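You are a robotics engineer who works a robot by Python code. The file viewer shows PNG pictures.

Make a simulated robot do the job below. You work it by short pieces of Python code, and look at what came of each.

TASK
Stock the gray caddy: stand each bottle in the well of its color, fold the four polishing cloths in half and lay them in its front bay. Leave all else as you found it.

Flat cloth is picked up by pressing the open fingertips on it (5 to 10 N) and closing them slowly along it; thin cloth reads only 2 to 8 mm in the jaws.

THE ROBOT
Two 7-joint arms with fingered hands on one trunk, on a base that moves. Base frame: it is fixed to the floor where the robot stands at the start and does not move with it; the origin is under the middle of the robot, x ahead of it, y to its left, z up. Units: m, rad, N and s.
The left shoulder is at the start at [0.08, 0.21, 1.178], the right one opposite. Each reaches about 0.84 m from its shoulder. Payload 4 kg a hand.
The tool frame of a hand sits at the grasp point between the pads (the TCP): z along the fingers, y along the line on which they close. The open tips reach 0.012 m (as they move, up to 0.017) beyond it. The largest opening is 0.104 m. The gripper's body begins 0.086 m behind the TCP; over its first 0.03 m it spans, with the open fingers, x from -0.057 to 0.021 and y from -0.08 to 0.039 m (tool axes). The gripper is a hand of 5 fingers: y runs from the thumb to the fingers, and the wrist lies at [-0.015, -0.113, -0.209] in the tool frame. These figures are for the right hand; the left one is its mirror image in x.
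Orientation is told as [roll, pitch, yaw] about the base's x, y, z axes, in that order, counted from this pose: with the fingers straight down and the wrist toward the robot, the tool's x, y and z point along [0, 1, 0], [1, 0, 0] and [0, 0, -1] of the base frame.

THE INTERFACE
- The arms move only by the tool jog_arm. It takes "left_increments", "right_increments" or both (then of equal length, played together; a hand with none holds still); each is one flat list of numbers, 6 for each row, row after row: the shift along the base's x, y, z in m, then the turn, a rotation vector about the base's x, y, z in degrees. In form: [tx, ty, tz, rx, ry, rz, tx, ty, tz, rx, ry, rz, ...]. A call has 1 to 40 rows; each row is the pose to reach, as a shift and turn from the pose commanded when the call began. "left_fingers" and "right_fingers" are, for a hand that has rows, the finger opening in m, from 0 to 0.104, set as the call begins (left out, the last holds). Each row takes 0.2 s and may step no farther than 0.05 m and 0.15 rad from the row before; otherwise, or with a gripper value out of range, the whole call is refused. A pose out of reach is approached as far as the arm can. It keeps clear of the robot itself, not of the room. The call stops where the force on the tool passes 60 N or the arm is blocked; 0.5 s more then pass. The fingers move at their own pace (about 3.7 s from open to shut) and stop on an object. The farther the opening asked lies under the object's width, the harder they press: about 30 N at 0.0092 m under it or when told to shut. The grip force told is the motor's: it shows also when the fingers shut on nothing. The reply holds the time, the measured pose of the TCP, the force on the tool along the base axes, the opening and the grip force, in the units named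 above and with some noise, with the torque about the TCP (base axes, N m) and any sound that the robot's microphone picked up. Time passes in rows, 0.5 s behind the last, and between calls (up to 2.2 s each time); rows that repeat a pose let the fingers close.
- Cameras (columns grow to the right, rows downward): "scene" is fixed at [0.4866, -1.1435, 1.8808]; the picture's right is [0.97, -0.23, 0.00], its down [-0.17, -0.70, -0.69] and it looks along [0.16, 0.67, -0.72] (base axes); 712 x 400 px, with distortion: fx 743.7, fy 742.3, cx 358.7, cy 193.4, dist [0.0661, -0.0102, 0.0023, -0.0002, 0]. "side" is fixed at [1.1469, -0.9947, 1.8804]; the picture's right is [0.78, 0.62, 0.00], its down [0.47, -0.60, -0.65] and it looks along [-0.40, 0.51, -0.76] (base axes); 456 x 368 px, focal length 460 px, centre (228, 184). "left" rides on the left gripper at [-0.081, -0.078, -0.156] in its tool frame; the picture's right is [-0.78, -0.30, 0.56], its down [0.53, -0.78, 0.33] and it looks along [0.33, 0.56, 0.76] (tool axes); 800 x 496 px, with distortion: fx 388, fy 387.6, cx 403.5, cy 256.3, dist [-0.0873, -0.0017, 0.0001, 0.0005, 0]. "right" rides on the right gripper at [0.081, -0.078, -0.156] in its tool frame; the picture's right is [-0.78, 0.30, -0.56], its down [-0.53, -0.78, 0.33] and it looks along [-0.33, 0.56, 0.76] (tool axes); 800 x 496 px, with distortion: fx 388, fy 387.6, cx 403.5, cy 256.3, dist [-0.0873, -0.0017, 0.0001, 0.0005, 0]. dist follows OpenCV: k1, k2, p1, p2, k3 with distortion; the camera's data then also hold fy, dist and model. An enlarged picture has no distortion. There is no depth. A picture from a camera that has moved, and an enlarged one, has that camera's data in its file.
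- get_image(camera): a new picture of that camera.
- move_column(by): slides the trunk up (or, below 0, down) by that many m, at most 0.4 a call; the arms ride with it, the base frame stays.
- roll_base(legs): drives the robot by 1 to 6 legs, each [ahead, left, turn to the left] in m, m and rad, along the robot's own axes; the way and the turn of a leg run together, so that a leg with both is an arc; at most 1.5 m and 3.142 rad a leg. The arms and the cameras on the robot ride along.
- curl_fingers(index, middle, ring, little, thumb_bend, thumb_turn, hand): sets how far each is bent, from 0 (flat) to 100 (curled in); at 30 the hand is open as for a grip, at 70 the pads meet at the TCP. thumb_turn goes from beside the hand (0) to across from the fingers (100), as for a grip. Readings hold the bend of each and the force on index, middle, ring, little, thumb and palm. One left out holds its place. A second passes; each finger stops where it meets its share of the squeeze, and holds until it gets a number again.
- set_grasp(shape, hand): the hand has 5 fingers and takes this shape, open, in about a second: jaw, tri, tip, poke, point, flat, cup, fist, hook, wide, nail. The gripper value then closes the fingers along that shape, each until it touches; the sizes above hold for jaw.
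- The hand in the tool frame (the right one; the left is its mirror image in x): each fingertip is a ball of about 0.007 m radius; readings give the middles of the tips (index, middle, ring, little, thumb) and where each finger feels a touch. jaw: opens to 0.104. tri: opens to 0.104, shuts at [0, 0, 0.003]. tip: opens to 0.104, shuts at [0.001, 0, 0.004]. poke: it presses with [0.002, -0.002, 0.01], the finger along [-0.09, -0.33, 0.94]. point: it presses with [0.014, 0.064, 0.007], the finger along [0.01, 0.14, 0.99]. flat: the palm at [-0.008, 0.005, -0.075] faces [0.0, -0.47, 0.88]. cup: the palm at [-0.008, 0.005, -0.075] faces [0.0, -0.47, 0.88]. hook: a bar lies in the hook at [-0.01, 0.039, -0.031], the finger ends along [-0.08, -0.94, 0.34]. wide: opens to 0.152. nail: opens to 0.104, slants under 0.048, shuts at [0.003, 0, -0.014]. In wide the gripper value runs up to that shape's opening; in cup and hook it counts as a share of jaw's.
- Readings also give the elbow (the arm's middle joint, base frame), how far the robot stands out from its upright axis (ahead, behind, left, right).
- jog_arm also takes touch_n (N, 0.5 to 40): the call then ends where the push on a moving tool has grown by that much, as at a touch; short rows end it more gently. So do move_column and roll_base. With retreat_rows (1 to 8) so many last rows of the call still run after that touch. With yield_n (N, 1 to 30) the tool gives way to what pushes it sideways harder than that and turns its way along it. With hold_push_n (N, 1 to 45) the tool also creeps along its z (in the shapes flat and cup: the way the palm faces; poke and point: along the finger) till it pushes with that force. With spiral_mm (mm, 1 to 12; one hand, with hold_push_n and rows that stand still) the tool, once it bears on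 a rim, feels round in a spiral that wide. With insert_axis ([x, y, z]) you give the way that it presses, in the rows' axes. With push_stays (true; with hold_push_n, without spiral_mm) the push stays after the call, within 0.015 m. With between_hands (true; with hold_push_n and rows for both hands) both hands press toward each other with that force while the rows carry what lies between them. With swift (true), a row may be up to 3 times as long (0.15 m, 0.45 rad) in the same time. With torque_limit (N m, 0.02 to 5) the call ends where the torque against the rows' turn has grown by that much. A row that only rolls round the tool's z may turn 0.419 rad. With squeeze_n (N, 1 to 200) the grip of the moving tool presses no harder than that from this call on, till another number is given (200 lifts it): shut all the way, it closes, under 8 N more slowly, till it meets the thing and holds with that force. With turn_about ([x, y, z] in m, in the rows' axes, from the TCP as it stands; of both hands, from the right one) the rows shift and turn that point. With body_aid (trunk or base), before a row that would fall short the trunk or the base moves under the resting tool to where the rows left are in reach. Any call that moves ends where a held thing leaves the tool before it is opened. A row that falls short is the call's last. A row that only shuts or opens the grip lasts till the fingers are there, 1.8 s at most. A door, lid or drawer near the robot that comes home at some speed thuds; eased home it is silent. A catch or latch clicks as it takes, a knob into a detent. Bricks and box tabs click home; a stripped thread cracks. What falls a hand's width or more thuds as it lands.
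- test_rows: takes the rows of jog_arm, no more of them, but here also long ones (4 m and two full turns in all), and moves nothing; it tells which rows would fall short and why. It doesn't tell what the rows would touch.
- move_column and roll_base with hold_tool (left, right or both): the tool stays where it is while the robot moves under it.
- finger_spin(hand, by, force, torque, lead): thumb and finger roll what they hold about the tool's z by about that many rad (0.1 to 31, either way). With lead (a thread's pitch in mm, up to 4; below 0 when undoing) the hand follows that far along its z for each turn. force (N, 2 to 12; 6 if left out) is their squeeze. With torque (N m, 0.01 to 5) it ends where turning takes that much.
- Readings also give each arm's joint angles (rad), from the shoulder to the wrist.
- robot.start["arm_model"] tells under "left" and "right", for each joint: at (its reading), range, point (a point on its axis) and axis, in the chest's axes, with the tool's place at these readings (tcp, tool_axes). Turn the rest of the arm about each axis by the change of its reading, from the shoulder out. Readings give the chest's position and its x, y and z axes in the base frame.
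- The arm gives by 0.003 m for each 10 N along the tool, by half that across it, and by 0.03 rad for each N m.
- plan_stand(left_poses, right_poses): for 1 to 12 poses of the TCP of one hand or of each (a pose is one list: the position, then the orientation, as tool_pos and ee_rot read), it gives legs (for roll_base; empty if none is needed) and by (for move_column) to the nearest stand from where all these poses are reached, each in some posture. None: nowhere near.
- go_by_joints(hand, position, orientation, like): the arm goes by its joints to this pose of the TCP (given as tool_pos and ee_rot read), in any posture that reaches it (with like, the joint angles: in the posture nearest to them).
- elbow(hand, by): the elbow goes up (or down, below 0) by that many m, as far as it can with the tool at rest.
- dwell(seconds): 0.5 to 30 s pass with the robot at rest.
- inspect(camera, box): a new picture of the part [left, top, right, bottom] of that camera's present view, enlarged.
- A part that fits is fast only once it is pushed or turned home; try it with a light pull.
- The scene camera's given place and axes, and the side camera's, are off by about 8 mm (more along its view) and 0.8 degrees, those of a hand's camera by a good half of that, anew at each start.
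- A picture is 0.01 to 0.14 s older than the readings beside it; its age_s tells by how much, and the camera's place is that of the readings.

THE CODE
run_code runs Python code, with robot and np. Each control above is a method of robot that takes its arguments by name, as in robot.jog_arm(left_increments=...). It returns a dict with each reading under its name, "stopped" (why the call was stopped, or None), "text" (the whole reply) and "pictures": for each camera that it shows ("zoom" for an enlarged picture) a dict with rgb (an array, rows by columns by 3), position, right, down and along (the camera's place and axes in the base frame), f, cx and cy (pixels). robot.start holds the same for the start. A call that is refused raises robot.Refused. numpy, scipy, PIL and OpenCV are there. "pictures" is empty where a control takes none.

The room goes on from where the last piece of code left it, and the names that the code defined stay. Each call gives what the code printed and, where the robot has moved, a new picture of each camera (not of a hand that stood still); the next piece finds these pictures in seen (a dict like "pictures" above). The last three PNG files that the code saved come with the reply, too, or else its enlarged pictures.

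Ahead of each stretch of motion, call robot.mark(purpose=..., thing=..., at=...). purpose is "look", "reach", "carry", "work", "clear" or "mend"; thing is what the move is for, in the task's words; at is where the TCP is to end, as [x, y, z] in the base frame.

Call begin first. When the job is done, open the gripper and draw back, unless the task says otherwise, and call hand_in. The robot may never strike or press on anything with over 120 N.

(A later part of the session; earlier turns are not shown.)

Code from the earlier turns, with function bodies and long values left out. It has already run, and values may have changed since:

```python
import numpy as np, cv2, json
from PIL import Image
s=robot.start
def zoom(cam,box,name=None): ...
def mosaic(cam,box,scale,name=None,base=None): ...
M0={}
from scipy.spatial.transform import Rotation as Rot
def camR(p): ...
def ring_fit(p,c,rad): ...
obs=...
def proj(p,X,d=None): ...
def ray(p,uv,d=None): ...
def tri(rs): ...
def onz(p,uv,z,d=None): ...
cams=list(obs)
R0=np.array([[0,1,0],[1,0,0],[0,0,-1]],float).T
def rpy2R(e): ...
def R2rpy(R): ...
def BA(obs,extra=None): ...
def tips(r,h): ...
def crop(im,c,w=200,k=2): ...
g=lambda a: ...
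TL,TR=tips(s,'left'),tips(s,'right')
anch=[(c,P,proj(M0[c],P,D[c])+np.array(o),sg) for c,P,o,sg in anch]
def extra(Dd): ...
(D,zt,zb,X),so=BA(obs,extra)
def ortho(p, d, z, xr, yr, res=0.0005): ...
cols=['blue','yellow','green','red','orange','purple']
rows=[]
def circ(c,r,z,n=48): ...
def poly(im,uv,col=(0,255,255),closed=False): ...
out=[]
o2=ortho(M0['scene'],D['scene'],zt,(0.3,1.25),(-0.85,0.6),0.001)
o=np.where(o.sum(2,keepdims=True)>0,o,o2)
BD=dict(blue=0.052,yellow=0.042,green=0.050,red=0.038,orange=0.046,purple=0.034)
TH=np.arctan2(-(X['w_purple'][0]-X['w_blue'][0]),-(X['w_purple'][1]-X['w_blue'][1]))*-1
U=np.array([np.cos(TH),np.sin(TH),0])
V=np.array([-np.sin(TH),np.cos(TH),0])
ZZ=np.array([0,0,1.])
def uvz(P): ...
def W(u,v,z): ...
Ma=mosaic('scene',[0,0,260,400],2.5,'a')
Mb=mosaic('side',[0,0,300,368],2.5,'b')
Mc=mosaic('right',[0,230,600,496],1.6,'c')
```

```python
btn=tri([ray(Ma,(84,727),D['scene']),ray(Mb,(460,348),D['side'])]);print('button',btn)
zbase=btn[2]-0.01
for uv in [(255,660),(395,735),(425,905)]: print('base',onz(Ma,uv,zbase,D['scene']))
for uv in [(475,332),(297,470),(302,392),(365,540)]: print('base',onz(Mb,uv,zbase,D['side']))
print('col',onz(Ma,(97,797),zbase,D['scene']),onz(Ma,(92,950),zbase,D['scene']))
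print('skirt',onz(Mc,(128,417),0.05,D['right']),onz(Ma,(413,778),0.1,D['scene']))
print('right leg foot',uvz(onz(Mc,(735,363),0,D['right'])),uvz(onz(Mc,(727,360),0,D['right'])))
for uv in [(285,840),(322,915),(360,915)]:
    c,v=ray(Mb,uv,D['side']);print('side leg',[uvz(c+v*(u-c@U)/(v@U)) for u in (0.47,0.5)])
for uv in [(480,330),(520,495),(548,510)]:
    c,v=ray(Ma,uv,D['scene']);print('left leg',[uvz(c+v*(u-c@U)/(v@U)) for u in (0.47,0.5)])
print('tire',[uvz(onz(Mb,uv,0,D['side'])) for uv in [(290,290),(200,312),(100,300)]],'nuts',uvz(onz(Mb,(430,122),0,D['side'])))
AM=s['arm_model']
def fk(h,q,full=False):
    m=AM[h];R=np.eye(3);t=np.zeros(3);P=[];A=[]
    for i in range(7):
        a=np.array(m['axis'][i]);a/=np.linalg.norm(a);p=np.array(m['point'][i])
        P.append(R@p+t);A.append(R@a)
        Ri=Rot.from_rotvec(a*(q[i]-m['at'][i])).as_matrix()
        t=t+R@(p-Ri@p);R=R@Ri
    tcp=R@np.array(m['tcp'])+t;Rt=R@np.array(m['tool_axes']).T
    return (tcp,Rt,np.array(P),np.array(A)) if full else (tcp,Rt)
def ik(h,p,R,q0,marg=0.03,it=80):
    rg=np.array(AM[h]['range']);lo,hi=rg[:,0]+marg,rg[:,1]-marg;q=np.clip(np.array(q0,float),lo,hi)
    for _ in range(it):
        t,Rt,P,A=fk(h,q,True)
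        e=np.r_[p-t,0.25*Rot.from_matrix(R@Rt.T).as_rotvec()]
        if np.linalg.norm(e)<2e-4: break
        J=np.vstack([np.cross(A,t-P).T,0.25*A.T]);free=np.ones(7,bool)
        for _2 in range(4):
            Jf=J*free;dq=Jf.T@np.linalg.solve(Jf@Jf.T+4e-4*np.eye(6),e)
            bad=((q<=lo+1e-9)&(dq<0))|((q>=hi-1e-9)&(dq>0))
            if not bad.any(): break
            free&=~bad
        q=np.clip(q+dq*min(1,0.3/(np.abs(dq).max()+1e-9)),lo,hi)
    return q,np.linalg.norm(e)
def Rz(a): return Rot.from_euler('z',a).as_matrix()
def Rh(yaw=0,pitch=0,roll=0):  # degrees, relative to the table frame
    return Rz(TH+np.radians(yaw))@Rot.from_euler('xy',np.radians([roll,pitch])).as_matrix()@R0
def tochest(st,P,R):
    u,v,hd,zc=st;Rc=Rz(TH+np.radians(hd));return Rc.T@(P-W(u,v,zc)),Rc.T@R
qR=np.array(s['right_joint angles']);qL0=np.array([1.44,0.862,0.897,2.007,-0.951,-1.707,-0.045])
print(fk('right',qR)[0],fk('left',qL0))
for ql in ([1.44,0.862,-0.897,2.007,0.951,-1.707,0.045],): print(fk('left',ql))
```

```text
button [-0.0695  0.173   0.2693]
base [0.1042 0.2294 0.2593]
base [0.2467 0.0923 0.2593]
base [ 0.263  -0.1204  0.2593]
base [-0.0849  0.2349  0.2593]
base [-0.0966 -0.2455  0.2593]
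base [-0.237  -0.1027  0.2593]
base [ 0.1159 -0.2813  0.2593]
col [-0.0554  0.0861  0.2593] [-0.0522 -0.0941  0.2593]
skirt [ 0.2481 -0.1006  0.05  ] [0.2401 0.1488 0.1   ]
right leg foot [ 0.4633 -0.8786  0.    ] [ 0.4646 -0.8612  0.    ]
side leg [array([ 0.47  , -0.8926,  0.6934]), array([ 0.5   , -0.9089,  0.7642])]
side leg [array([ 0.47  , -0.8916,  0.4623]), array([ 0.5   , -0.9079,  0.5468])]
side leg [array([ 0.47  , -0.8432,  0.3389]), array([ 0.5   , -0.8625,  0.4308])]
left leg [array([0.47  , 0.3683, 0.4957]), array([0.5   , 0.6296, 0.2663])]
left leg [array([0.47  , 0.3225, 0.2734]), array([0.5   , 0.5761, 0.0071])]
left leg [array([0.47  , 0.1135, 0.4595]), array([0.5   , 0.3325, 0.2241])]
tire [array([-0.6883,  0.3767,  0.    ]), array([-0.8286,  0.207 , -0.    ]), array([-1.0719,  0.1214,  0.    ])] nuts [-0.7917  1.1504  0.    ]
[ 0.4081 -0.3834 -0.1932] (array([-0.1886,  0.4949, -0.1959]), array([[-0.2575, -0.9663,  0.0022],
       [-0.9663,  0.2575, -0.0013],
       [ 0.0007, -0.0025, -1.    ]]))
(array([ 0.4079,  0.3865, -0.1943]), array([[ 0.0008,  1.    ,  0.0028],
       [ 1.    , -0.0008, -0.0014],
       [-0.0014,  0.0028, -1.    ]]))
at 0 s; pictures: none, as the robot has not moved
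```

```python
ZT=0.8212
Bt={k:uvz(X['c_'+k]) for k in cols};Wl={k:uvz(X['w_'+k]) for k in cols}
seeds=[qR,np.array([0.6,0.9,-0.6,1.5,0.5,-1.7,0.]),np.array([0.3,0.5,-1.2,1.3,1.0,-1.3,0.]),np.array([1.0,0.2,-1.4,2.0,1.2,-1.0,0.3])]
def reach(h,st,P,R,marg=0.1):
    p,Rc=tochest(st,P,R)
    for q0 in seeds:
        q,e=ik(h,p,Rc,q0,marg,50)
        if e<1e-3: return q
    return None
def shdist(h,st,P,R):
    p,Rc=tochest(st,P,R);sg=1 if h=='left' else -1
    w=p+Rc@np.array([0.015*sg,-0.113,-0.209]);return np.linalg.norm(w-np.array([0.077,0.21*sg,0]))
asg=dict(blue='left',red='left',yellow='left',orange='right',green='right',purple='right')
for st in [(0.21,-0.27,0,1.30),(0.21,-0.27,0,1.40),(0.25,-0.27,0,1.40),(0.21,-0.27,0,1.2)]:
    print(st)
    for k in cols:
        h=asg[k];sg=1 if h=='left' else -1
        for nm,P in (('pick',W(*Bt[k])-0.012*ZZ),('up',W(*Bt[k])+0.06*ZZ),('well',W(Wl[k][0],Wl[k][1],Bt[k][2]-0.008))):
            print('  ',k,nm,' '.join('%d:%s%.2f'%(y,'Y' if reach(h,st,P,Rh(-sg*y)) is not None else '-',shdist(h,st,P,Rh(-sg*y))) for y in (-20,0,20,40,60,90)))
```

```text
(0.21, -0.27, 0, 1.3)
   blue pick -20:Y0.21 0:Y0.21 20:Y0.22 40:Y0.25 60:Y0.29 90:Y0.34
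   blue up -20:Y0.19 0:Y0.18 20:Y0.20 40:Y0.23 60:Y0.27 90:Y0.32
   blue well -20:Y0.53 0:Y0.53 20:Y0.54 40:Y0.56 60:-0.60 90:-0.66
   yellow pick -20:Y0.29 0:Y0.26 20:Y0.24 40:Y0.24 60:Y0.25 90:Y0.29
   yellow up -20:Y0.27 0:Y0.24 20:Y0.21 40:Y0.21 60:Y0.22 90:Y0.27
   yellow well -20:Y0.54 0:Y0.53 20:Y0.54 40:Y0.56 60:Y0.60 90:-0.65
   green pick -20:Y0.19 0:Y0.18 20:Y0.20 40:Y0.23 60:Y0.26 90:Y0.31
   green up -20:-0.15 0:-0.15 20:Y0.17 40:Y0.20 60:Y0.24 90:Y0.29
   green well -20:Y0.60 0:Y0.58 20:Y0.57 40:Y0.59 60:-0.61 90:-0.67
   red pick -20:Y0.25 0:Y0.23 20:Y0.23 40:Y0.24 60:Y0.27 90:Y0.32
   red up -20:Y0.21 0:Y0.19 20:Y0.19 40:Y0.21 60:Y0.24 90:Y0.29
   red well -20:-0.60 0:Y0.58 20:Y0.58 40:Y0.59 60:-0.62 90:-0.67
   orange pick -20:Y0.21 0:Y0.19 20:Y0.18 40:Y0.19 60:Y0.21 90:Y0.25
   orange up -20:Y0.18 0:-0.15 20:-0.13 40:-0.14 60:Y0.17 90:Y0.23
   orange well -20:Y0.54 0:Y0.54 20:Y0.54 40:Y0.56 60:Y0.60 90:-0.65
   purple pick -20:Y0.24 0:Y0.25 20:Y0.27 40:Y0.30 60:Y0.34 90:Y0.39
   purple up -20:Y0.20 0:Y0.21 20:Y0.24 40:Y0.27 60:Y0.31 90:Y0.36
   purple well -20:Y0.54 0:Y0.54 20:Y0.55 40:Y0.57 60:-0.61 90:-0.67
(0.21, -0.27, 0, 1.4)
   blue pick -20:Y0.28 0:Y0.28 20:Y0.29 40:Y0.31 60:Y0.34 90:Y0.39
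   blue up -20:Y0.23 0:Y0.23 20:Y0.24 40:Y0.26 60:Y0.30 90:Y0.35
   blue well -20:Y0.56 0:Y0.55 20:Y0.57 40:Y0.59 60:-0.63 90:-0.68
   yellow pick -20:Y0.35 0:Y0.33 20:Y0.31 40:Y0.30 60:Y0.31 90:Y0.35
   yellow up -20:Y0.31 0:Y0.28 20:Y0.26 40:Y0.25 60:Y0.27 90:Y0.31
   yellow well -20:Y0.58 0:Y0.57 20:Y0.57 40:Y0.60 60:-0.63 90:-0.68
   green pick -20:Y0.26 0:Y0.26 20:Y0.27 40:Y0.29 60:Y0.32 90:Y0.36
   green up -20:Y0.21 0:Y0.20 20:Y0.22 40:Y0.24 60:Y0.28 90:Y0.32
   green well -20:-0.62 0:-0.61 20:-0.60 40:-0.61 60:-0.64 90:-0.69
   red pick -20:Y0.32 0:Y0.31 20:Y0.30 40:Y0.32 60:Y0.34 90:Y0.38
   red up -20:Y0.27 0:Y0.25 20:Y0.25 40:Y0.26 60:Y0.29 90:Y0.33
   red well -20:-0.63 0:-0.62 20:-0.61 40:-0.62 60:-0.65 90:-0.70
   orange pick -20:Y0.29 0:Y0.27 20:Y0.26 40:Y0.27 60:Y0.28 90:Y0.32
   orange up -20:Y0.23 0:Y0.21 20:Y0.20 40:Y0.21 60:Y0.23 90:Y0.27
   orange well -20:Y0.58 0:Y0.57 20:Y0.57 40:Y0.60 60:-0.63 90:-0.68
   purple pick -20:Y0.31 0:Y0.32 20:Y0.34 40:Y0.37 60:Y0.40 90:Y0.44
   purple up -20:Y0.26 0:Y0.27 20:Y0.29 40:Y0.32 60:Y0.35 90:Y0.40
   purple well -20:Y0.58 0:Y0.57 20:Y0.58 40:-0.61 60:-0.64 90:-0.70
(0.25, -0.27, 0, 1.4)
   blue pick -20:Y0.26 0:Y0.25 20:Y0.26 40:Y0.28 60:Y0.31 90:Y0.35
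   blue up -20:Y0.20 0:Y0.20 20:Y0.21 40:Y0.23 60:Y0.27 90:Y0.32
   blue well -20:Y0.52 0:Y0.52 20:Y0.53 40:Y0.56 60:Y0.59 90:-0.64
   yellow pick -20:Y0.34 0:Y0.31 20:Y0.29 40:Y0.29 60:Y0.29 90:Y0.32
   yellow up -20:Y0.30 0:Y0.26 20:Y0.24 40:Y0.23 60:Y0.24 90:Y0.28
   yellow well -20:Y0.54 0:Y0.53 20:Y0.54 40:Y0.56 60:Y0.59 90:-0.64
   green pick -20:Y0.24 0:Y0.24 20:Y0.25 40:Y0.27 60:Y0.30 90:Y0.33
   green up -20:Y0.18 0:Y0.18 20:Y0.19 40:Y0.22 60:Y0.25 90:Y0.29
   green well -20:Y0.59 0:Y0.57 20:Y0.57 40:Y0.58 60:-0.60 90:-0.65
   red pick -20:Y0.30 0:Y0.29 20:Y0.29 40:Y0.29 60:Y0.31 90:Y0.35
   red up -20:Y0.25 0:Y0.23 20:Y0.22 40:Y0.23 60:Y0.26 90:Y0.30
   red well -20:-0.60 0:Y0.58 20:Y0.58 40:Y0.59 60:-0.61 90:-0.66
   orange pick -20:Y0.28 0:Y0.26 20:Y0.25 40:Y0.25 60:Y0.26 90:Y0.29
   orange up -20:Y0.22 0:Y0.20 20:Y0.18 40:Y0.19 60:Y0.20 90:Y0.24
   orange well -20:Y0.54 0:Y0.53 20:Y0.54 40:Y0.56 60:Y0.59 90:-0.64
   purple pick -20:Y0.29 0:Y0.30 20:Y0.32 40:Y0.35 60:Y0.37 90:Y0.41
   purple up -20:Y0.23 0:Y0.24 20:Y0.27 40:Y0.30 60:Y0.33 90:Y0.37
   purple well -20:Y0.54 0:Y0.54 20:Y0.55 40:Y0.57 60:-0.61 90:-0.66
(0.21, -0.27, 0, 1.2)
   blue pick -20:Y0.18 0:Y0.18 20:Y0.19 40:Y0.22 60:Y0.26 90:Y0.32
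   blue up -20:Y0.19 0:Y0.19 20:Y0.20 40:Y0.23 60:Y0.27 90:Y0.33
   blue well -20:Y0.52 0:Y0.51 20:Y0.53 40:Y0.55 60:Y0.59 90:-0.65
   yellow pick -20:Y0.27 0:Y0.23 20:Y0.21 40:Y0.20 60:Y0.21 90:Y0.26
   yellow up -20:Y0.27 0:Y0.23 20:Y0.21 40:Y0.20 60:Y0.22 90:Y0.26
   yellow well -20:Y0.53 0:Y0.52 20:Y0.53 40:Y0.55 60:Y0.58 90:-0.64
   green pick -20:-0.14 0:-0.14 20:-0.16 40:Y0.19 60:Y0.23 90:Y0.29
   green up -20:-0.15 0:-0.15 20:Y0.17 40:Y0.20 60:Y0.24 90:Y0.29
   green well -20:Y0.58 0:Y0.57 20:Y0.56 40:Y0.57 60:-0.60 90:-0.66
   red pick -20:Y0.20 0:Y0.18 20:Y0.18 40:Y0.20 60:Y0.23 90:Y0.29
   red up -20:Y0.20 0:Y0.17 20:Y0.17 40:Y0.19 60:Y0.22 90:Y0.28
   red well -20:Y0.58 0:Y0.57 20:Y0.56 40:Y0.58 60:-0.60 90:-0.66
   orange pick -20:Y0.17 0:-0.14 20:-0.12 40:-0.13 60:Y0.16 90:Y0.22
   orange up -20:Y0.17 0:-0.14 20:-0.13 40:-0.14 60:Y0.16 90:Y0.22
   orange well -20:Y0.53 0:Y0.52 20:Y0.53 40:Y0.55 60:Y0.58 90:-0.64
   purple pick -20:Y0.19 0:Y0.20 20:Y0.23 40:Y0.27 60:Y0.31 90:Y0.36
   purple up -20:Y0.18 0:Y0.19 20:Y0.22 40:Y0.26 60:Y0.30 90:Y0.35
   purple well -20:Y0.52 0:Y0.52 20:Y0.53 40:Y0.56 60:Y0.59 90:-0.65
at 0 s; pictures: none, as the robot has not moved
```

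```python
last=s
def pose(h,r=None):
    r=r or last;return np.array(r[h+'_tool_pos']),rpy2R(r[h+'_ee_rot'])
def inc(P0,R0_,P,R): return list(P-P0)+list(np.degrees(Rot.from_matrix(R@R0_.T).as_rotvec()))
def emu(st,P,R):
    # pose as it would be relative to the chest, put into the present stand
    p,Rc=tochest(st,P,R);x,y,hd=last['robot x, y, heading'];Rn=Rz(hd)
    return np.array([x,y,last['chest position'][2]])+Rn@p,Rn@Rc
def test(h,wps,st=None):
    P0,R0_=pose(h);rows=[]
    for P,R in wps:
        if st is not None: P,R=emu(st,P,R)
        rows+=inc(P0,R0_,P,R)
    try: r=robot.test_rows(**{h+'_increments':[float(a) for a in rows]})
    except robot.Refused as e: return 'REFUSED '+str(e)
    return r['text']
def bwps(k,h,y0,y1):
    sg=1 if h=='left' else -1
    b=W(*Bt[k]);w=W(Wl[k][0],Wl[k][1],Bt[k][2])
    return [(b+0.03*ZZ,Rh(-sg*y0)),(b-0.012*ZZ,Rh(-sg*y0)),(b+0.025*ZZ,Rh(-sg*y0)),((b+w)/2+0.06*ZZ,Rh(-sg*(y0+y1)/2)),(w+0.055*ZZ,Rh(-sg*y1)),(w-0.008*ZZ,Rh(-sg*y1)),(w+0.04*ZZ,Rh(-sg*y1))]
for st in [(0.22,-0.16,0,1.36)]:
    for k,h in dict(blue='left',yellow='left',red='right',green='right',orange='right',purple='right').items():
        print(st,k,test(h,bwps(k,h,10,10),st))
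```

```text
(0.22, -0.16, 0, 1.36) blue every row is in reach
left fingertips at the last pose, as now bent (base frame): [[0.748, 0.076, 0.845], [0.752, 0.093, 0.844], [0.756, 0.109, 0.848], [0.756, 0.125, 0.867], [0.634, 0.102, 0.846]]
(0.22, -0.16, 0, 1.36) yellow every row is in reach
left fingertips at the last pose, as now bent (base frame): [[0.748, -0.001, 0.826], [0.752, 0.015, 0.825], [0.756, 0.032, 0.829], [0.756, 0.047, 0.848], [0.634, 0.024, 0.827]]
(0.22, -0.16, 0, 1.36) red every row is in reach
right fingertips at the last pose, as now bent (base frame): [[0.749, -0.125, 0.806], [0.753, -0.142, 0.805], [0.756, -0.159, 0.809], [0.757, -0.174, 0.828], [0.635, -0.152, 0.807]]
(0.22, -0.16, 0, 1.36) green every row is in reach
right fingertips at the last pose, as now bent (base frame): [[0.749, -0.048, 0.837], [0.753, -0.064, 0.836], [0.756, -0.081, 0.84], [0.757, -0.096, 0.859], [0.635, -0.074, 0.838]]
(0.22, -0.16, 0, 1.36) orange every row is in reach
right fingertips at the last pose, as now bent (base frame): [[0.75, -0.203, 0.826], [0.754, -0.22, 0.825], [0.757, -0.237, 0.829], [0.757, -0.252, 0.848], [0.635, -0.23, 0.827]]
(0.22, -0.16, 0, 1.36) purple every row is in reach
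right fingertips at the last pose, as now bent (base frame): [[0.75, -0.281, 0.801], [0.754, -0.298, 0.8], [0.757, -0.314, 0.805], [0.758, -0.33, 0.824], [0.636, -0.308, 0.802]]
at 0 s; pictures: scene, side
```

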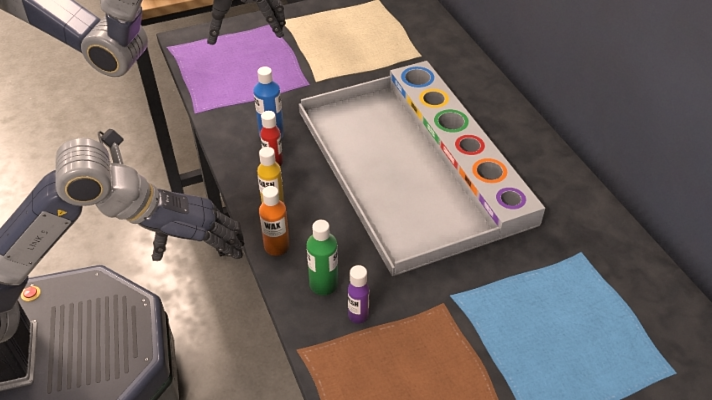

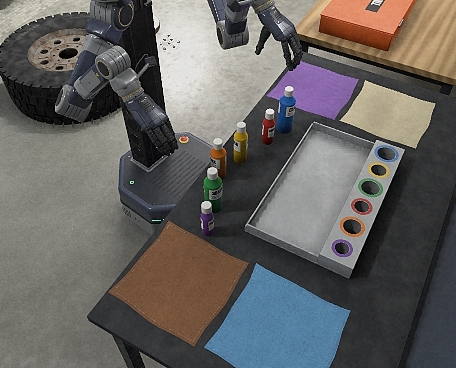

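```python
def show(r,hs=('left','right')):
    print('t',r['clock'],'stopped',r['stopped'],'base',r.get('robot x, y, heading'),'chest z',r['chest position'][2])
    for h in hs:
        P,R=pose(h,r)
        print(' ',h,'uvz',uvz(P),'rpy',np.round(np.degrees(Rot.from_matrix(Rz(-TH)@R@R0.T).as_euler('xyz')),1),'F',r[h+'_force'],'w',r[h+'_grip_width'],'g',r[h+'_grasp_force'],'ff',r[h+'_finger forces'],'elb',uvz(r[h+'_elbow']),'q',r[h+'_joint angles'])
    ex=[l for l in r['text'].split('\n') if not any(l.startswith(k) for k in ('left_','right_','clock','trunk','robot x','stands','chest'))]
    if ex: print('  >>',' | '.join(ex))
def upd(r,hs=('left','right'),quiet=False):
    global last
    last=r
    if not quiet: show(r,hs)
    return r
def leg_to(u,v,hd=0):
    x,y,h0=last['robot x, y, heading'];d=W(u,v,0)-np.array([x,y,0]);dt=TH+np.radians(hd)-h0
    a=Rz(-h0-dt/2)@d/np.sinc(dt/2/np.pi);return [float(a[0]),float(a[1]),float(dt)]
def mark(p,t,at): robot.mark(purpose=p,thing=t,at=[float(a) for a in at])
mark('reach','yellow bottle',W(*Bt['yellow']))
upd(robot.move_column(by=0.18))
print(leg_to(0.22,-0.16))
upd(robot.roll_base(legs=[leg_to(0.22,-0.16)]))
```

```text
t 2.7 stopped None base [0.0003, 0.0017, 0.004] chest z 1.3586
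  left uvz [ 0.5391 -0.1224  1.2917] rpy [ 0.1  0.1 -9.3] F [0.0, -3.2, -1.5] w 0.1037 g 0.0 ff [0.0, 0.0, 0.0, 0.0, 0.1, 0.1] elb [0.3238 0.0161 1.239 ] q [-0.543, 1.229, -0.042, 1.34, -0.319, -1.988, 0.349]
  right uvz [ 0.3459 -0.448   1.1611] rpy [ 0.1  0.2 -9.1] F [-0.2, 0.8, -0.3] w 0.1037 g 0.1 ff [0.0, 0.1, 0.0, 0.0, 0.1, 0.0] elb [ 0.0228 -0.4384  1.153 ] q [1.44, 0.859, -0.899, 2.007, 0.949, -1.705, 0.044]
[0.23170994008021784, -0.14400766139219165, 0.15756612373139658]
t 4.6 stopped None base [0.2449, -0.127, 0.156] chest z 1.3586
  left uvz [ 0.7756 -0.1993  1.2911] rpy [ 0.2  0.2 -0.1] F [0.4, -0.9, 1.2] w 0.1037 g 0.0 ff [0.1, 0.1, 0.0, 0.1, 0.0, 0.1] elb [ 0.5396 -0.096   1.239 ] q [-0.541, 1.227, -0.042, 1.356, -0.319, -1.998, 0.346]
  right uvz [ 0.6365 -0.5512  1.1611] rpy [ 0.2  0.2 -0.1] F [1.1, 0.4, -1.7] w 0.1037 g 0.1 ff [0.1, 0.1, 0.1, 0.0, 0.0, 0.0] elb [ 0.3137 -0.5932  1.154 ] q [1.445, 0.86, -0.897, 2.019, 0.953, -1.712, 0.051]
at 5 s; pictures: scene, right, left, side
```

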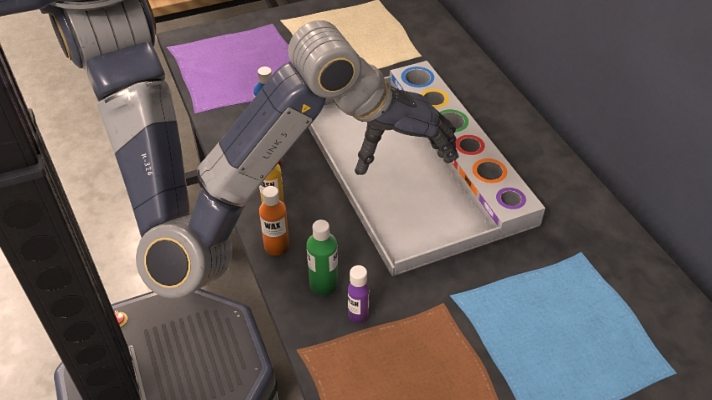

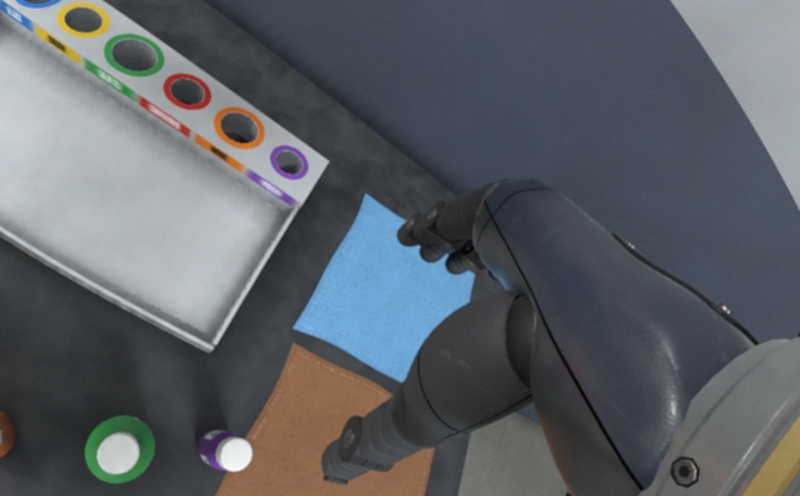

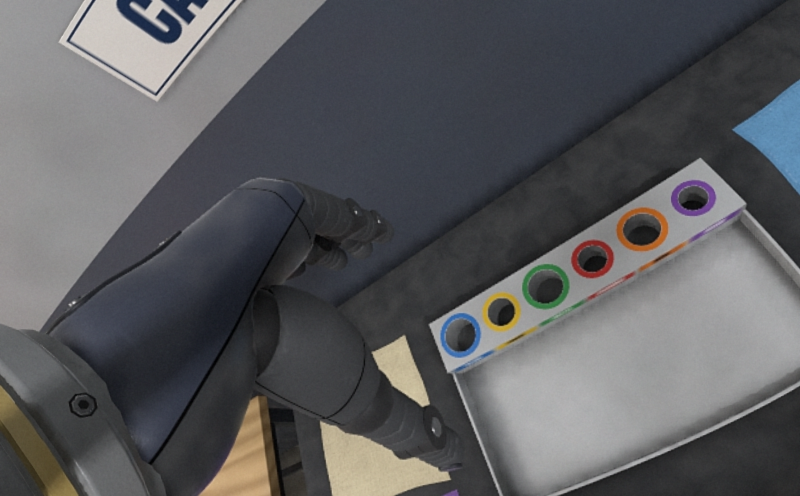

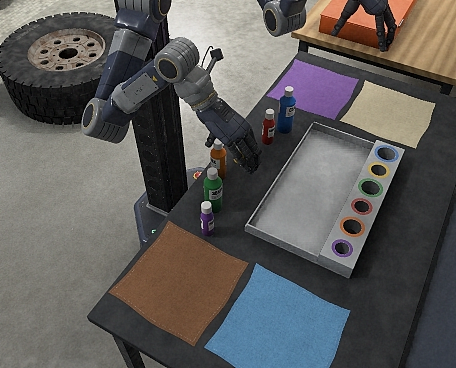

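```python
HE={}
for h in('left','right'):
    R=camR(M0[h]);HE[h]=np.r_[R.T@D[h][:3],R.T@D[h][3:]]
def dd(cam,p):
    if cam in HE:
        R=camR(p);return np.r_[R@HE[cam][:3],R@HE[cam][3:]]
    return D[cam]
M1={'left':mosaic('left',[340,100,800,496],2.2),'right':mosaic('right',[0,0,440,496],2.2)}
for c in M1:
    im=M1[c]['rgb'].copy();d=dd(c,M1[c])
    for n in X:
        if (X[n]-M1[c]['position'])@M1[c]['along']>0.05:
            uv=proj(M1[c],X[n],d);cv2.drawMarker(im,(int(round(uv[0])),int(round(uv[1]))),(255,0,255),cv2.MARKER_CROSS,9,1)
    for k in cols:
        poly(im,proj(M1[c],circ(X['w_'+k],BD[k]/2+0.0102,zb),d))
        if c=='right' and k in('green','purple','orange'): poly(im,proj(M1[c],circ(X['c_'+k],0.0135,X['c_'+k][2]-0.001),d),(255,0,0))
    Image.fromarray(im).save('m1_'+c+'.png')
```

```text
at 5 s; pictures: m1_left.png, m1_right.png
```

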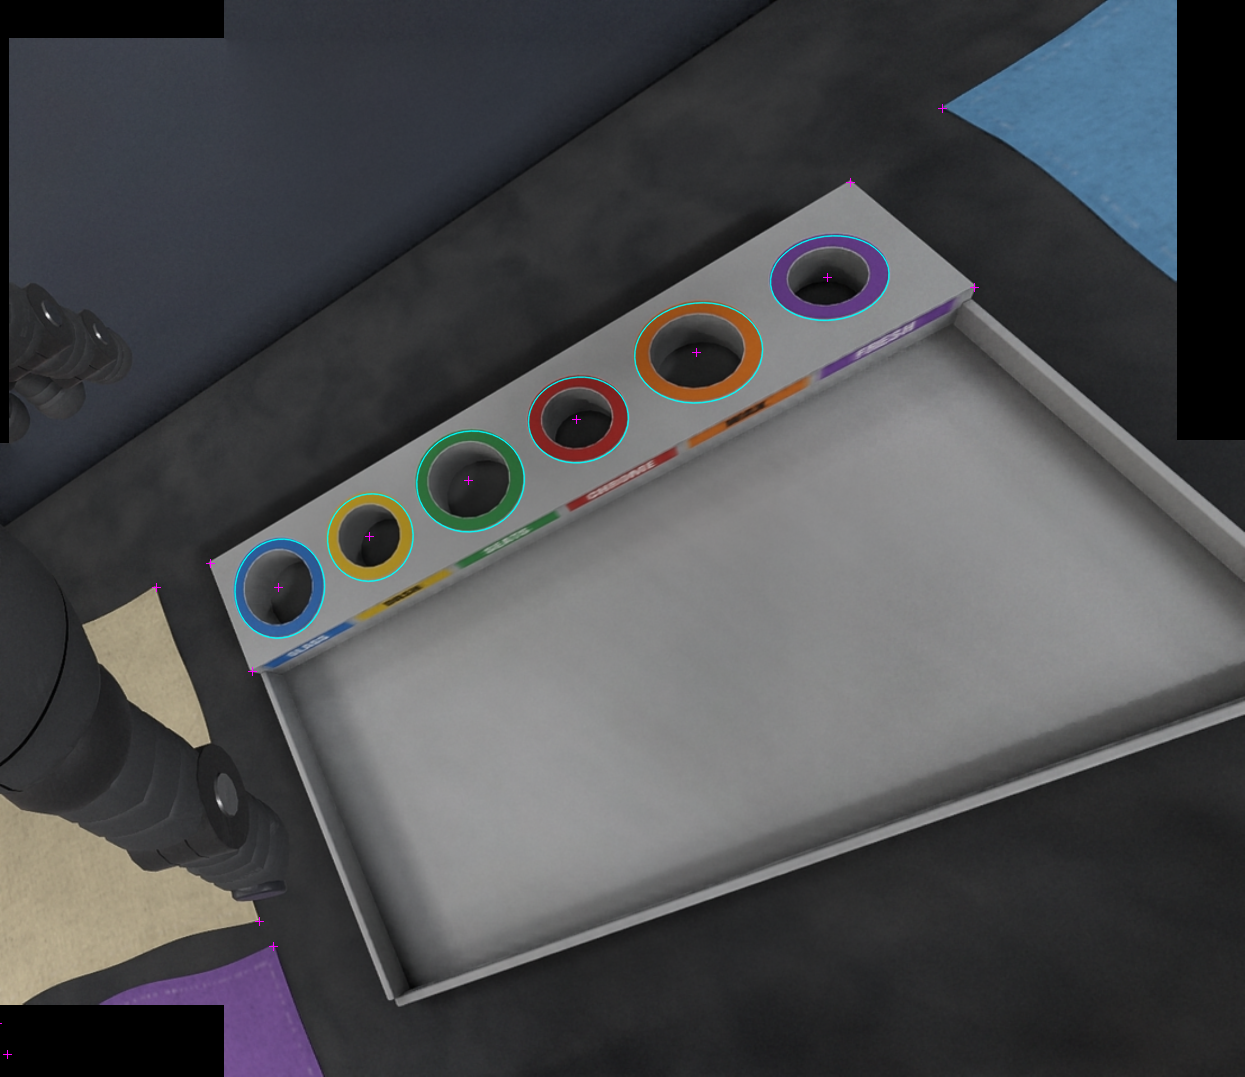

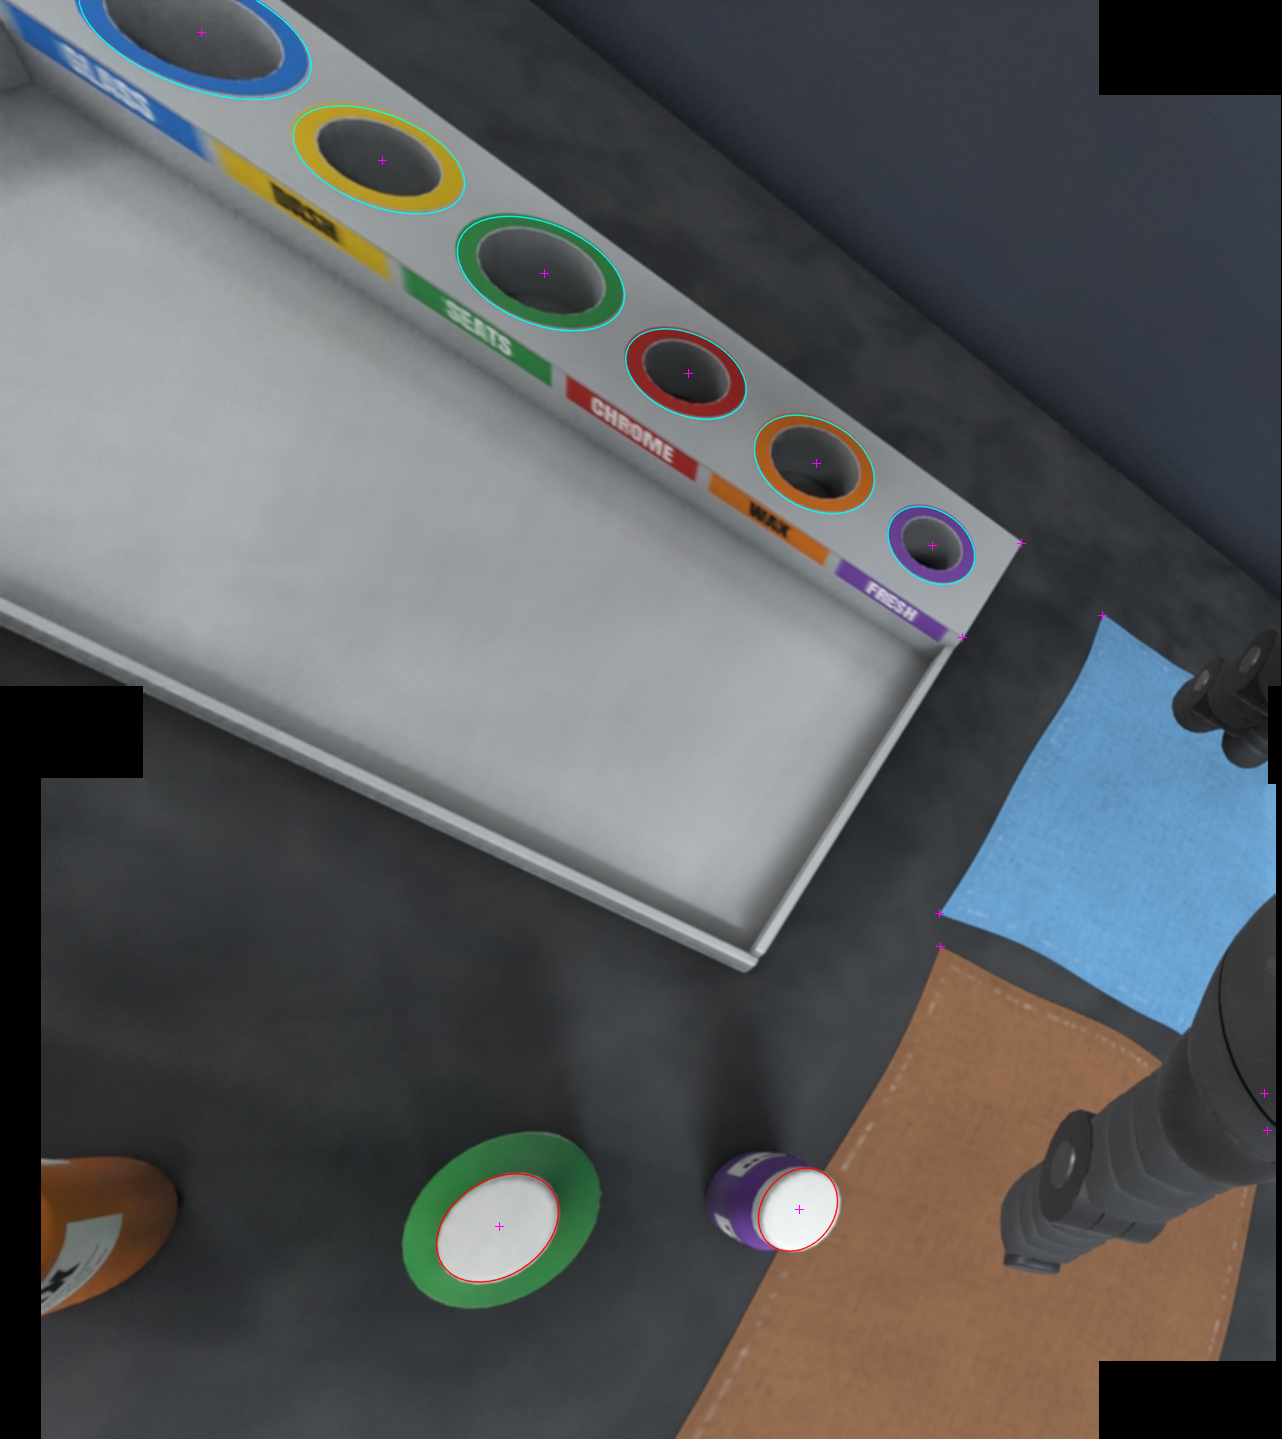

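```python
from scipy.spatial.transform import Slerp
from scipy.ndimage import gaussian_filter1d
def dense(P0,R0_,wps,blend=0.03,n=600):
    Ps=np.array([P0]+[w[0] for w in wps]);rv=np.array([np.zeros(3)]+[Rot.from_matrix(w[1]@R0_.T).as_rotvec() for w in wps])
    Y=np.hstack([Ps-P0,rv]);d=np.maximum(np.linalg.norm(np.diff(Ps,axis=0),axis=1),np.linalg.norm(np.diff(rv,axis=0),axis=1)*0.33)+1e-6
    S=np.r_[0,np.cumsum(d)];ss=np.linspace(0,S[-1],n)
    Yd=np.stack([np.interp(ss,S,Y[:,i]) for i in range(6)],1)
    if blend>0 and len(wps)>1:
        sg=blend/2/(S[-1]/n);m=min(n-1,int(4*sg)+1)
        pad=np.vstack([2*Yd[0]-Yd[m:0:-1],Yd,2*Yd[-1]-Yd[-2:-m-2:-1]])
        Yd=gaussian_filter1d(pad,sg,axis=0,mode='nearest')[m:m+n]
        Yd[0]=Y[0];Yd[-1]=Y[-1]
    e=np.maximum(np.linalg.norm(np.diff(Yd[:,:3],axis=0),axis=1),np.linalg.norm(np.diff(Yd[:,3:],axis=0),axis=1)*0.33)+1e-9
    return Yd,np.r_[0,np.cumsum(e)]
def profile(N,ramp=3):
    v=np.array([min(1,(i+1)/ramp,(N-i)/ramp) for i in range(N)]);return np.cumsum(v)/v.sum(),1/v.sum()*v.max()
def plan(paths,step=0.04,blend=0.03,minrows=1,ramp=3,start=None):
    Dn={h:dense(*((start or {}).get(h) or pose(h)),w,blend) for h,w in paths.items()}
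    L=max(S[-1] for _,S in Dn.values());N=minrows
    while profile(N,ramp)[1]*L>step: N+=1
    f=profile(N,ramp)[0];out={}
    for h,(Y,S) in Dn.items():
        r=np.stack([np.interp(f*S[-1],S,Y[:,i]) for i in range(6)],1);r[:,3:]=np.degrees(r[:,3:]);out[h]=r
    return out
def flat(rows): return {h+'_increments':[float(a) for a in r.ravel()] for h,r in rows.items()}
def go(paths,step=0.04,blend=0.03,minrows=1,ramp=3,hold=0,check=True,quiet=False,**kw):
    rows=plan(paths,step,blend,minrows,ramp)
    if hold: rows={h:np.vstack([r]+[r[-1:]]*hold) for h,r in rows.items()}
    if check:
        t=robot.test_rows(**flat(rows))['text']
        if 'every row is in reach' not in t or 'short' in t: raise RuntimeError(t)
    return upd(robot.jog_arm(**flat(rows),**kw),tuple(paths),quiet)
def simelbow(h,rows):
    P0,R0_=pose(h);q=np.array(last[h+'_joint angles']);c=np.array(last['chest position']);A=np.array(last['chest axes']).T
    for r in rows[h]:
        q,e=ik(h,A.T@(P0+r[:3]-c),A.T@Rot.from_rotvec(np.radians(r[3:])).as_matrix()@R0_,q,0.0)
        print(uvz(P0+r[:3]),uvz(c+A@fk(h,q,True)[2][3]),np.round(q,2),round(e,4))
b=W(*Bt['yellow'])
pth={'left':[(b+0.09*ZZ+0.02*U,Rh(-22)),(b+0.035*ZZ,Rh(-25))]}
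simelbow('left',plan(pth))
print(robot.test_rows(**flat(plan(pth)))['text'])
```

```text
[ 0.7662 -0.2021  1.2821] [ 0.5386 -0.0982  1.2283] [-0.55  1.19 -0.05  1.39 -0.32 -2.    0.35] 0.0
[ 0.7474 -0.2077  1.2641] [ 0.525  -0.1     1.2083] [-0.59  1.12 -0.04  1.47 -0.33 -2.01  0.34] 0.0001
[ 0.7192 -0.2162  1.2371] [ 0.4982 -0.1059  1.1803] [-0.66  1.01  0.    1.59 -0.37 -2.    0.31] 0.0
[ 0.691  -0.2246  1.2102] [ 0.4757 -0.0998  1.1547] [-0.71  0.89 -0.01  1.69 -0.36 -2.    0.33] 0.0
[ 0.6628 -0.233   1.1832] [ 0.4517 -0.0905  1.1314] [-0.75  0.78 -0.03  1.78 -0.36 -1.98  0.36] 0.0
[ 0.6346 -0.2415  1.1562] [ 0.4271 -0.0778  1.1109] [-0.8   0.67 -0.05  1.85 -0.35 -1.95  0.39] 0.0
[ 0.6064 -0.2499  1.1292] [ 0.4027 -0.0617  1.0937] [-0.85  0.56 -0.08  1.9  -0.36 -1.9   0.44] 0.0
[ 0.5782 -0.2584  1.1023] [ 0.3796 -0.0429  1.08  ] [-0.89  0.45 -0.11  1.94 -0.36 -1.85  0.49] 0.0
[ 0.5501 -0.2667  1.0751] [ 0.3589 -0.0224  1.07  ] [-0.94  0.35 -0.14  1.96 -0.38 -1.78  0.56] 0.0
[ 0.5281 -0.2714  1.0426] [0.3395 0.0024 1.0627] [-0.97  0.24 -0.17  1.95 -0.39 -1.68  0.61] 0.0
[ 0.5187 -0.2715  1.0177] [0.3274 0.0203 1.0597] [-0.98  0.17 -0.19  1.93 -0.39 -1.59  0.64] 0.0
[ 0.5142 -0.2715  1.0052] [0.3218 0.0288 1.0589] [-0.98  0.14 -0.19  1.92 -0.4  -1.55  0.65] 0.0
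every row is in reach
left fingertips at the last pose, as now bent (base frame): [[0.602, -0.205, 1.004], [0.607, -0.189, 1.003], [0.613, -0.173, 1.007], [0.614, -0.158, 1.026], [0.491, -0.168, 1.005]]
at 5 s; pictures: scene, side
```

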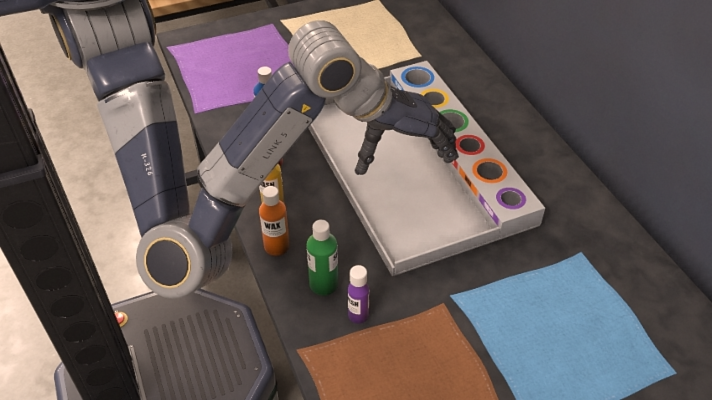

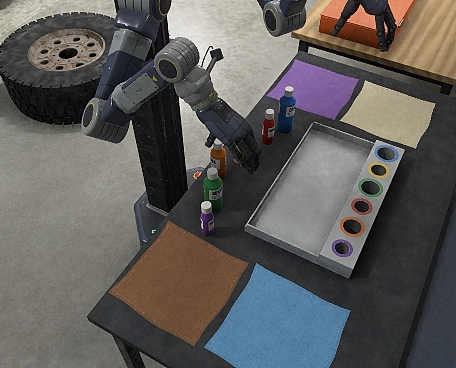

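```python
mark('reach','yellow bottle',b-0.004*ZZ)
upd(robot.set_grasp(shape='tri',hand='left'),('left',))
print(last['left_fingertips'])
go(pth,left_fingers=0.05)
print(last['left_fingertips'],last['left_bend'])
```

```text
t 5.5 stopped None base [0.2449, -0.127, 0.156] chest z 1.3587
  left uvz [ 0.7726 -0.1982  1.2928] rpy [ 0.1  0.  -0.1] F [0.0, -1.7, -0.7] w 0.1021 g 0.1 ff [0.0, 0.0, 0.1, 0.0, 0.0, 0.0] elb [ 0.5396 -0.096   1.24  ] q [-0.543, 1.23, -0.042, 1.344, -0.319, -1.99, 0.349]
[[-0.0083, 0.0579, 0.0027], [0.0089, 0.0586, 0.0042], [0.0241, -0.0073, -0.0509], [0.0359, -0.0093, -0.0564], [0.0005, -0.0594, 0.0021]]
t 9.1 stopped None base [0.2448, -0.1269, 0.156] chest z 1.3587
  left uvz [ 0.514  -0.2707  1.0054] rpy [  0.1   0.  -24.7] F [0.7, -1.6, 0.0] w 0.0498 g 0.1 ff [0.0, 0.0, 0.0, 0.1, 0.0, 0.0] elb [0.3223 0.0316 1.059 ] q [-0.88, 0.145, -0.297, 1.913, -0.384, -1.552, 0.661]
  >> left joints allow a turn about the tool's z of: [4.189, -0.873]
[[-0.009, 0.0313, 0.0035], [0.0094, 0.0315, 0.0041], [0.0249, -0.0068, -0.0555], [0.0357, -0.008, -0.0618], [-0.0001, -0.0323, 0.0034]] [51.0, 51.0, 95.0, 96.0, 51.0, 100.0]
at 9 s; pictures: scene, left, side
```

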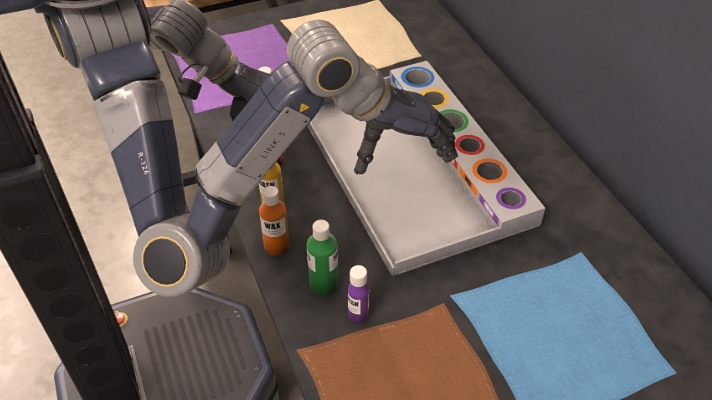

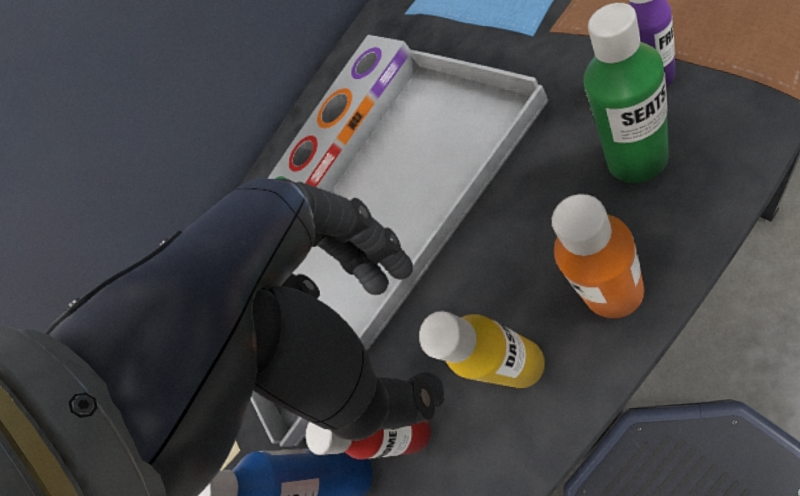

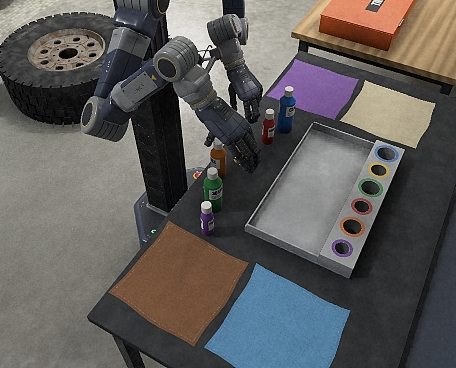

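```python
def projd(p,Xs,d=None):
    uv=proj(p,Xs,d)
    if p.get('dist') is not None:
        k=p['dist'];x=(uv[...,0]-p['cx'])/p['f'];y=(uv[...,1]-p['cy'])/p['f'];r2=x*x+y*y;q=1+k[0]*r2+k[1]*r2**2
        uv=np.stack([(x*q+2*k[2]*x*y+k[3]*(r2+2*x*x))*p['f']+p['cx'],(y*q+k[2]*(r2+2*y*y)+2*k[3]*x*y)*p['fy']+p['cy']],-1)
    return uv
p=zoom('left',[360,260,600,410]);im=p['rgb'].copy();d=dd('left',p)
poly(im,proj(p,circ(b,0.0135,b[2]-0.001),d),(255,0,0));poly(im,proj(p,circ(b,0.0135,b[2]-0.0205),d),(255,0,0));poly(im,proj(p,circ(b,0.021,ZT+0.002),d));poly(im,proj(p,circ(b,0.021,b[2]-0.045),d))
Image.fromarray(im).save('t.png')
go({'left':[(b-0.0078*ZZ,Rh(-25))]},step=0.015,left_fingers=0.044)
upd(robot.jog_arm(left_increments=[0]*6*2,left_fingers=0.0,squeeze_n=18),('left',))
print(last['left_fingertips'],last['left_bend'])
```

```text
t 10.2 stopped None base [0.2448, -0.1269, 0.156] chest z 1.3587
  left uvz [ 0.5147 -0.271   0.9621] rpy [  0.1   0.1 -25.2] F [0.7, -1.0, -1.6] w 0.0435 g 0.1 ff [0.0, 0.0, 0.1, 0.0, 0.1, 0.0] elb [0.3087 0.048  1.058 ] q [-0.866, 0.072, -0.297, 1.824, -0.398, -1.398, 0.695]
  >> left joints allow a turn about the tool's z of: [4.189, -1.047]
t 12.3 stopped None base [0.2448, -0.1269, 0.156] chest z 1.3587
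  left uvz [ 0.5144 -0.2709  0.9621] rpy [  0.1   0.1 -25.2] F [0.9, -0.8, -2.2] w 0.0178 g 17.4 ff [9.0, 6.8, 0.1, 0.1, 16.7, 0.0] elb [0.3087 0.048  1.058 ] q [-0.866, 0.072, -0.297, 1.824, -0.398, -1.398, 0.695]
  >> left joints allow a turn about the tool's z of: [4.189, -1.047]
[[-0.0097, 0.0157, 0.004], [0.0094, 0.0139, 0.0034], [0.0252, -0.0067, -0.0629], [0.036, -0.0075, -0.0682], [0.0001, -0.018, 0.0035]] [63.0, 65.0, 100.0, 100.0, 62.0, 100.0]
at 12 s; pictures: scene, left, side, t.png
```

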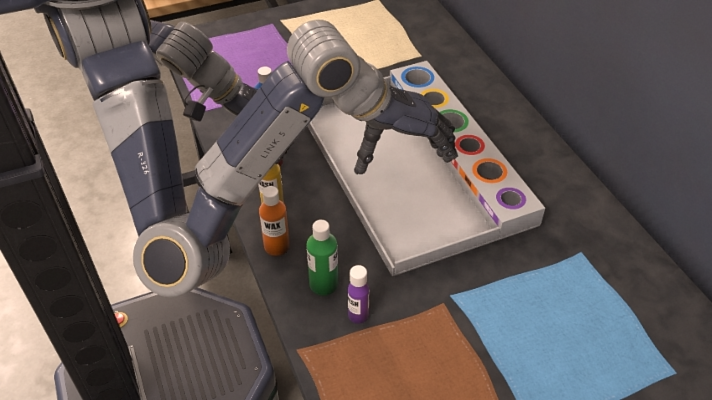

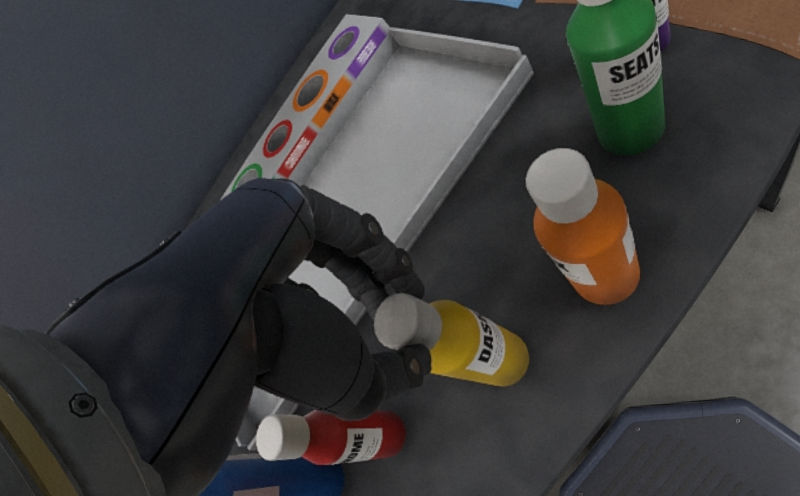

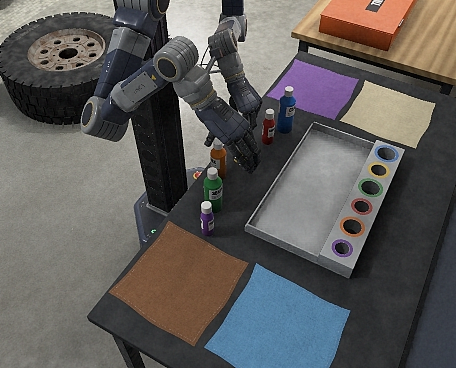

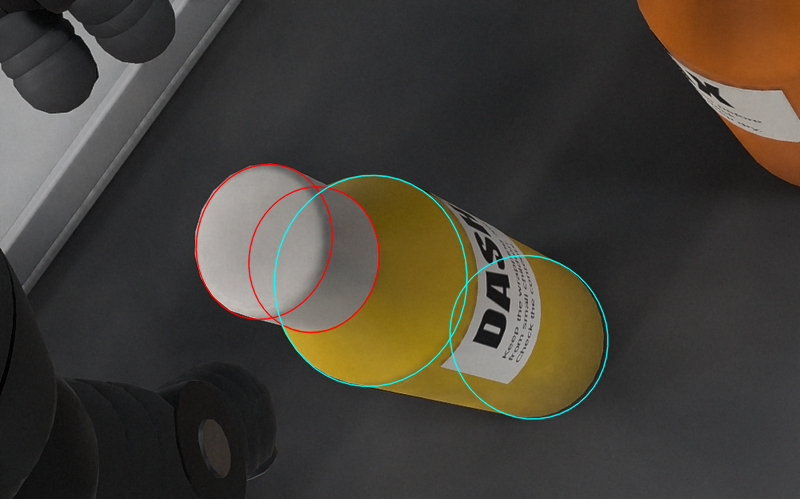

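```python
G={}
def grabbed(k,h):
    P,R=pose(h);b=X['c_'+k];G[k]=dict(bot=R.T@(np.array([b[0],b[1],ZT])-P),ax=R.T@ZZ,L=b[2]-ZT)
def tcp_for(k,Pbot,R): return Pbot-R@G[k]['bot']
def carry(k,h,yaw,via=None,hover=0.010):
    P,R=pose(h);R1=Rh(yaw);w=X['w_'+k];T=tcp_for(k,w+hover*ZZ,R1)
    mark('carry',k+' bottle',tcp_for(k,np.array([w[0],w[1],ZT+0.004]),R1))
    d=T-P;d[2]=0;d/=np.linalg.norm(d)
    Rm=Slerp([0,1],Rot.from_matrix([R,R1]))
    wp=[(P+0.035*ZZ,R)]+(via or [(np.r_[(P+0.10*d)[:2],T[2]+0.005],Rm(0.25).as_matrix())])+[(T+0.018*ZZ-0.03*d,R1),(T,R1)]
    return go({h:wp},step=0.035,blend=0.025,hold=1)
def viewheld(k,h,name='t',box=None):
    P,R=pose(h);bot=P+R@G[k]['bot'];ax=R@G[k]['ax']
    p=zoom(h,box or ([360,270,560,394] if h=='left' else [247,270,447,394]));im=g(p['rgb']).copy();d=dd(h,p)
    e1=np.cross(ax,[1,0,0]);e1/=np.linalg.norm(e1);e2=np.cross(ax,e1);a=np.linspace(0,2*np.pi,48)
    C=lambda r,z: bot+ax*z+r*(np.cos(a)[:,None]*e1+np.sin(a)[:,None]*e2)
    L=G[k]['L']
    poly(im,proj(p,C(0.0135,L-0.001),d),(255,0,0));poly(im,proj(p,C(BD[k]/2,0.003),d));poly(im,proj(p,C(BD[k]/2,L-0.045),d))
    poly(im,proj(p,circ(X['w_'+k],BD[k]/2+0.010,zb),d),(255,0,255))
    Image.fromarray(np.vstack([im,g(p['rgb'])])).save(name+'.png');return p
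grabbed('yellow','left')
carry('yellow','left',-10)
print(last['left_fingertips'])
p=viewheld('yellow','left')
w=X['w_yellow'];uv=proj(s['pictures']['side'],w+0.05*ZZ,D['side']);ps=zoom('side',[uv[0]-45,uv[1]-40,uv[0]+45,uv[1]+35],'t2')
```

```text
t 16.0 stopped None base [0.2448, -0.1269, 0.156] chest z 1.3586
  left uvz [ 0.9131 -0.1506  1.0222] rpy [ -0.2   0.1 -10.1] F [-0.6, -2.7, -1.9] w 0.017 g 18.0 ff [11.0, 11.0, 0.0, 0.0, 17.0, 0.1] elb [ 0.5199 -0.03    1.166 ] q [-0.33, 0.941, 0.052, 0.791, -0.12, -1.087, 0.134]
  >> left joints allow a turn about the tool's z of: [0.873, -0.873]
[[-0.0082, 0.0157, 0.0045], [0.0088, 0.0136, 0.0042], [0.0253, -0.0038, -0.0657], [0.0373, -0.0064, -0.0696], [0.0001, -0.018, 0.0035]]
at 16 s; pictures: scene, left, side, t.png, t2.png
```

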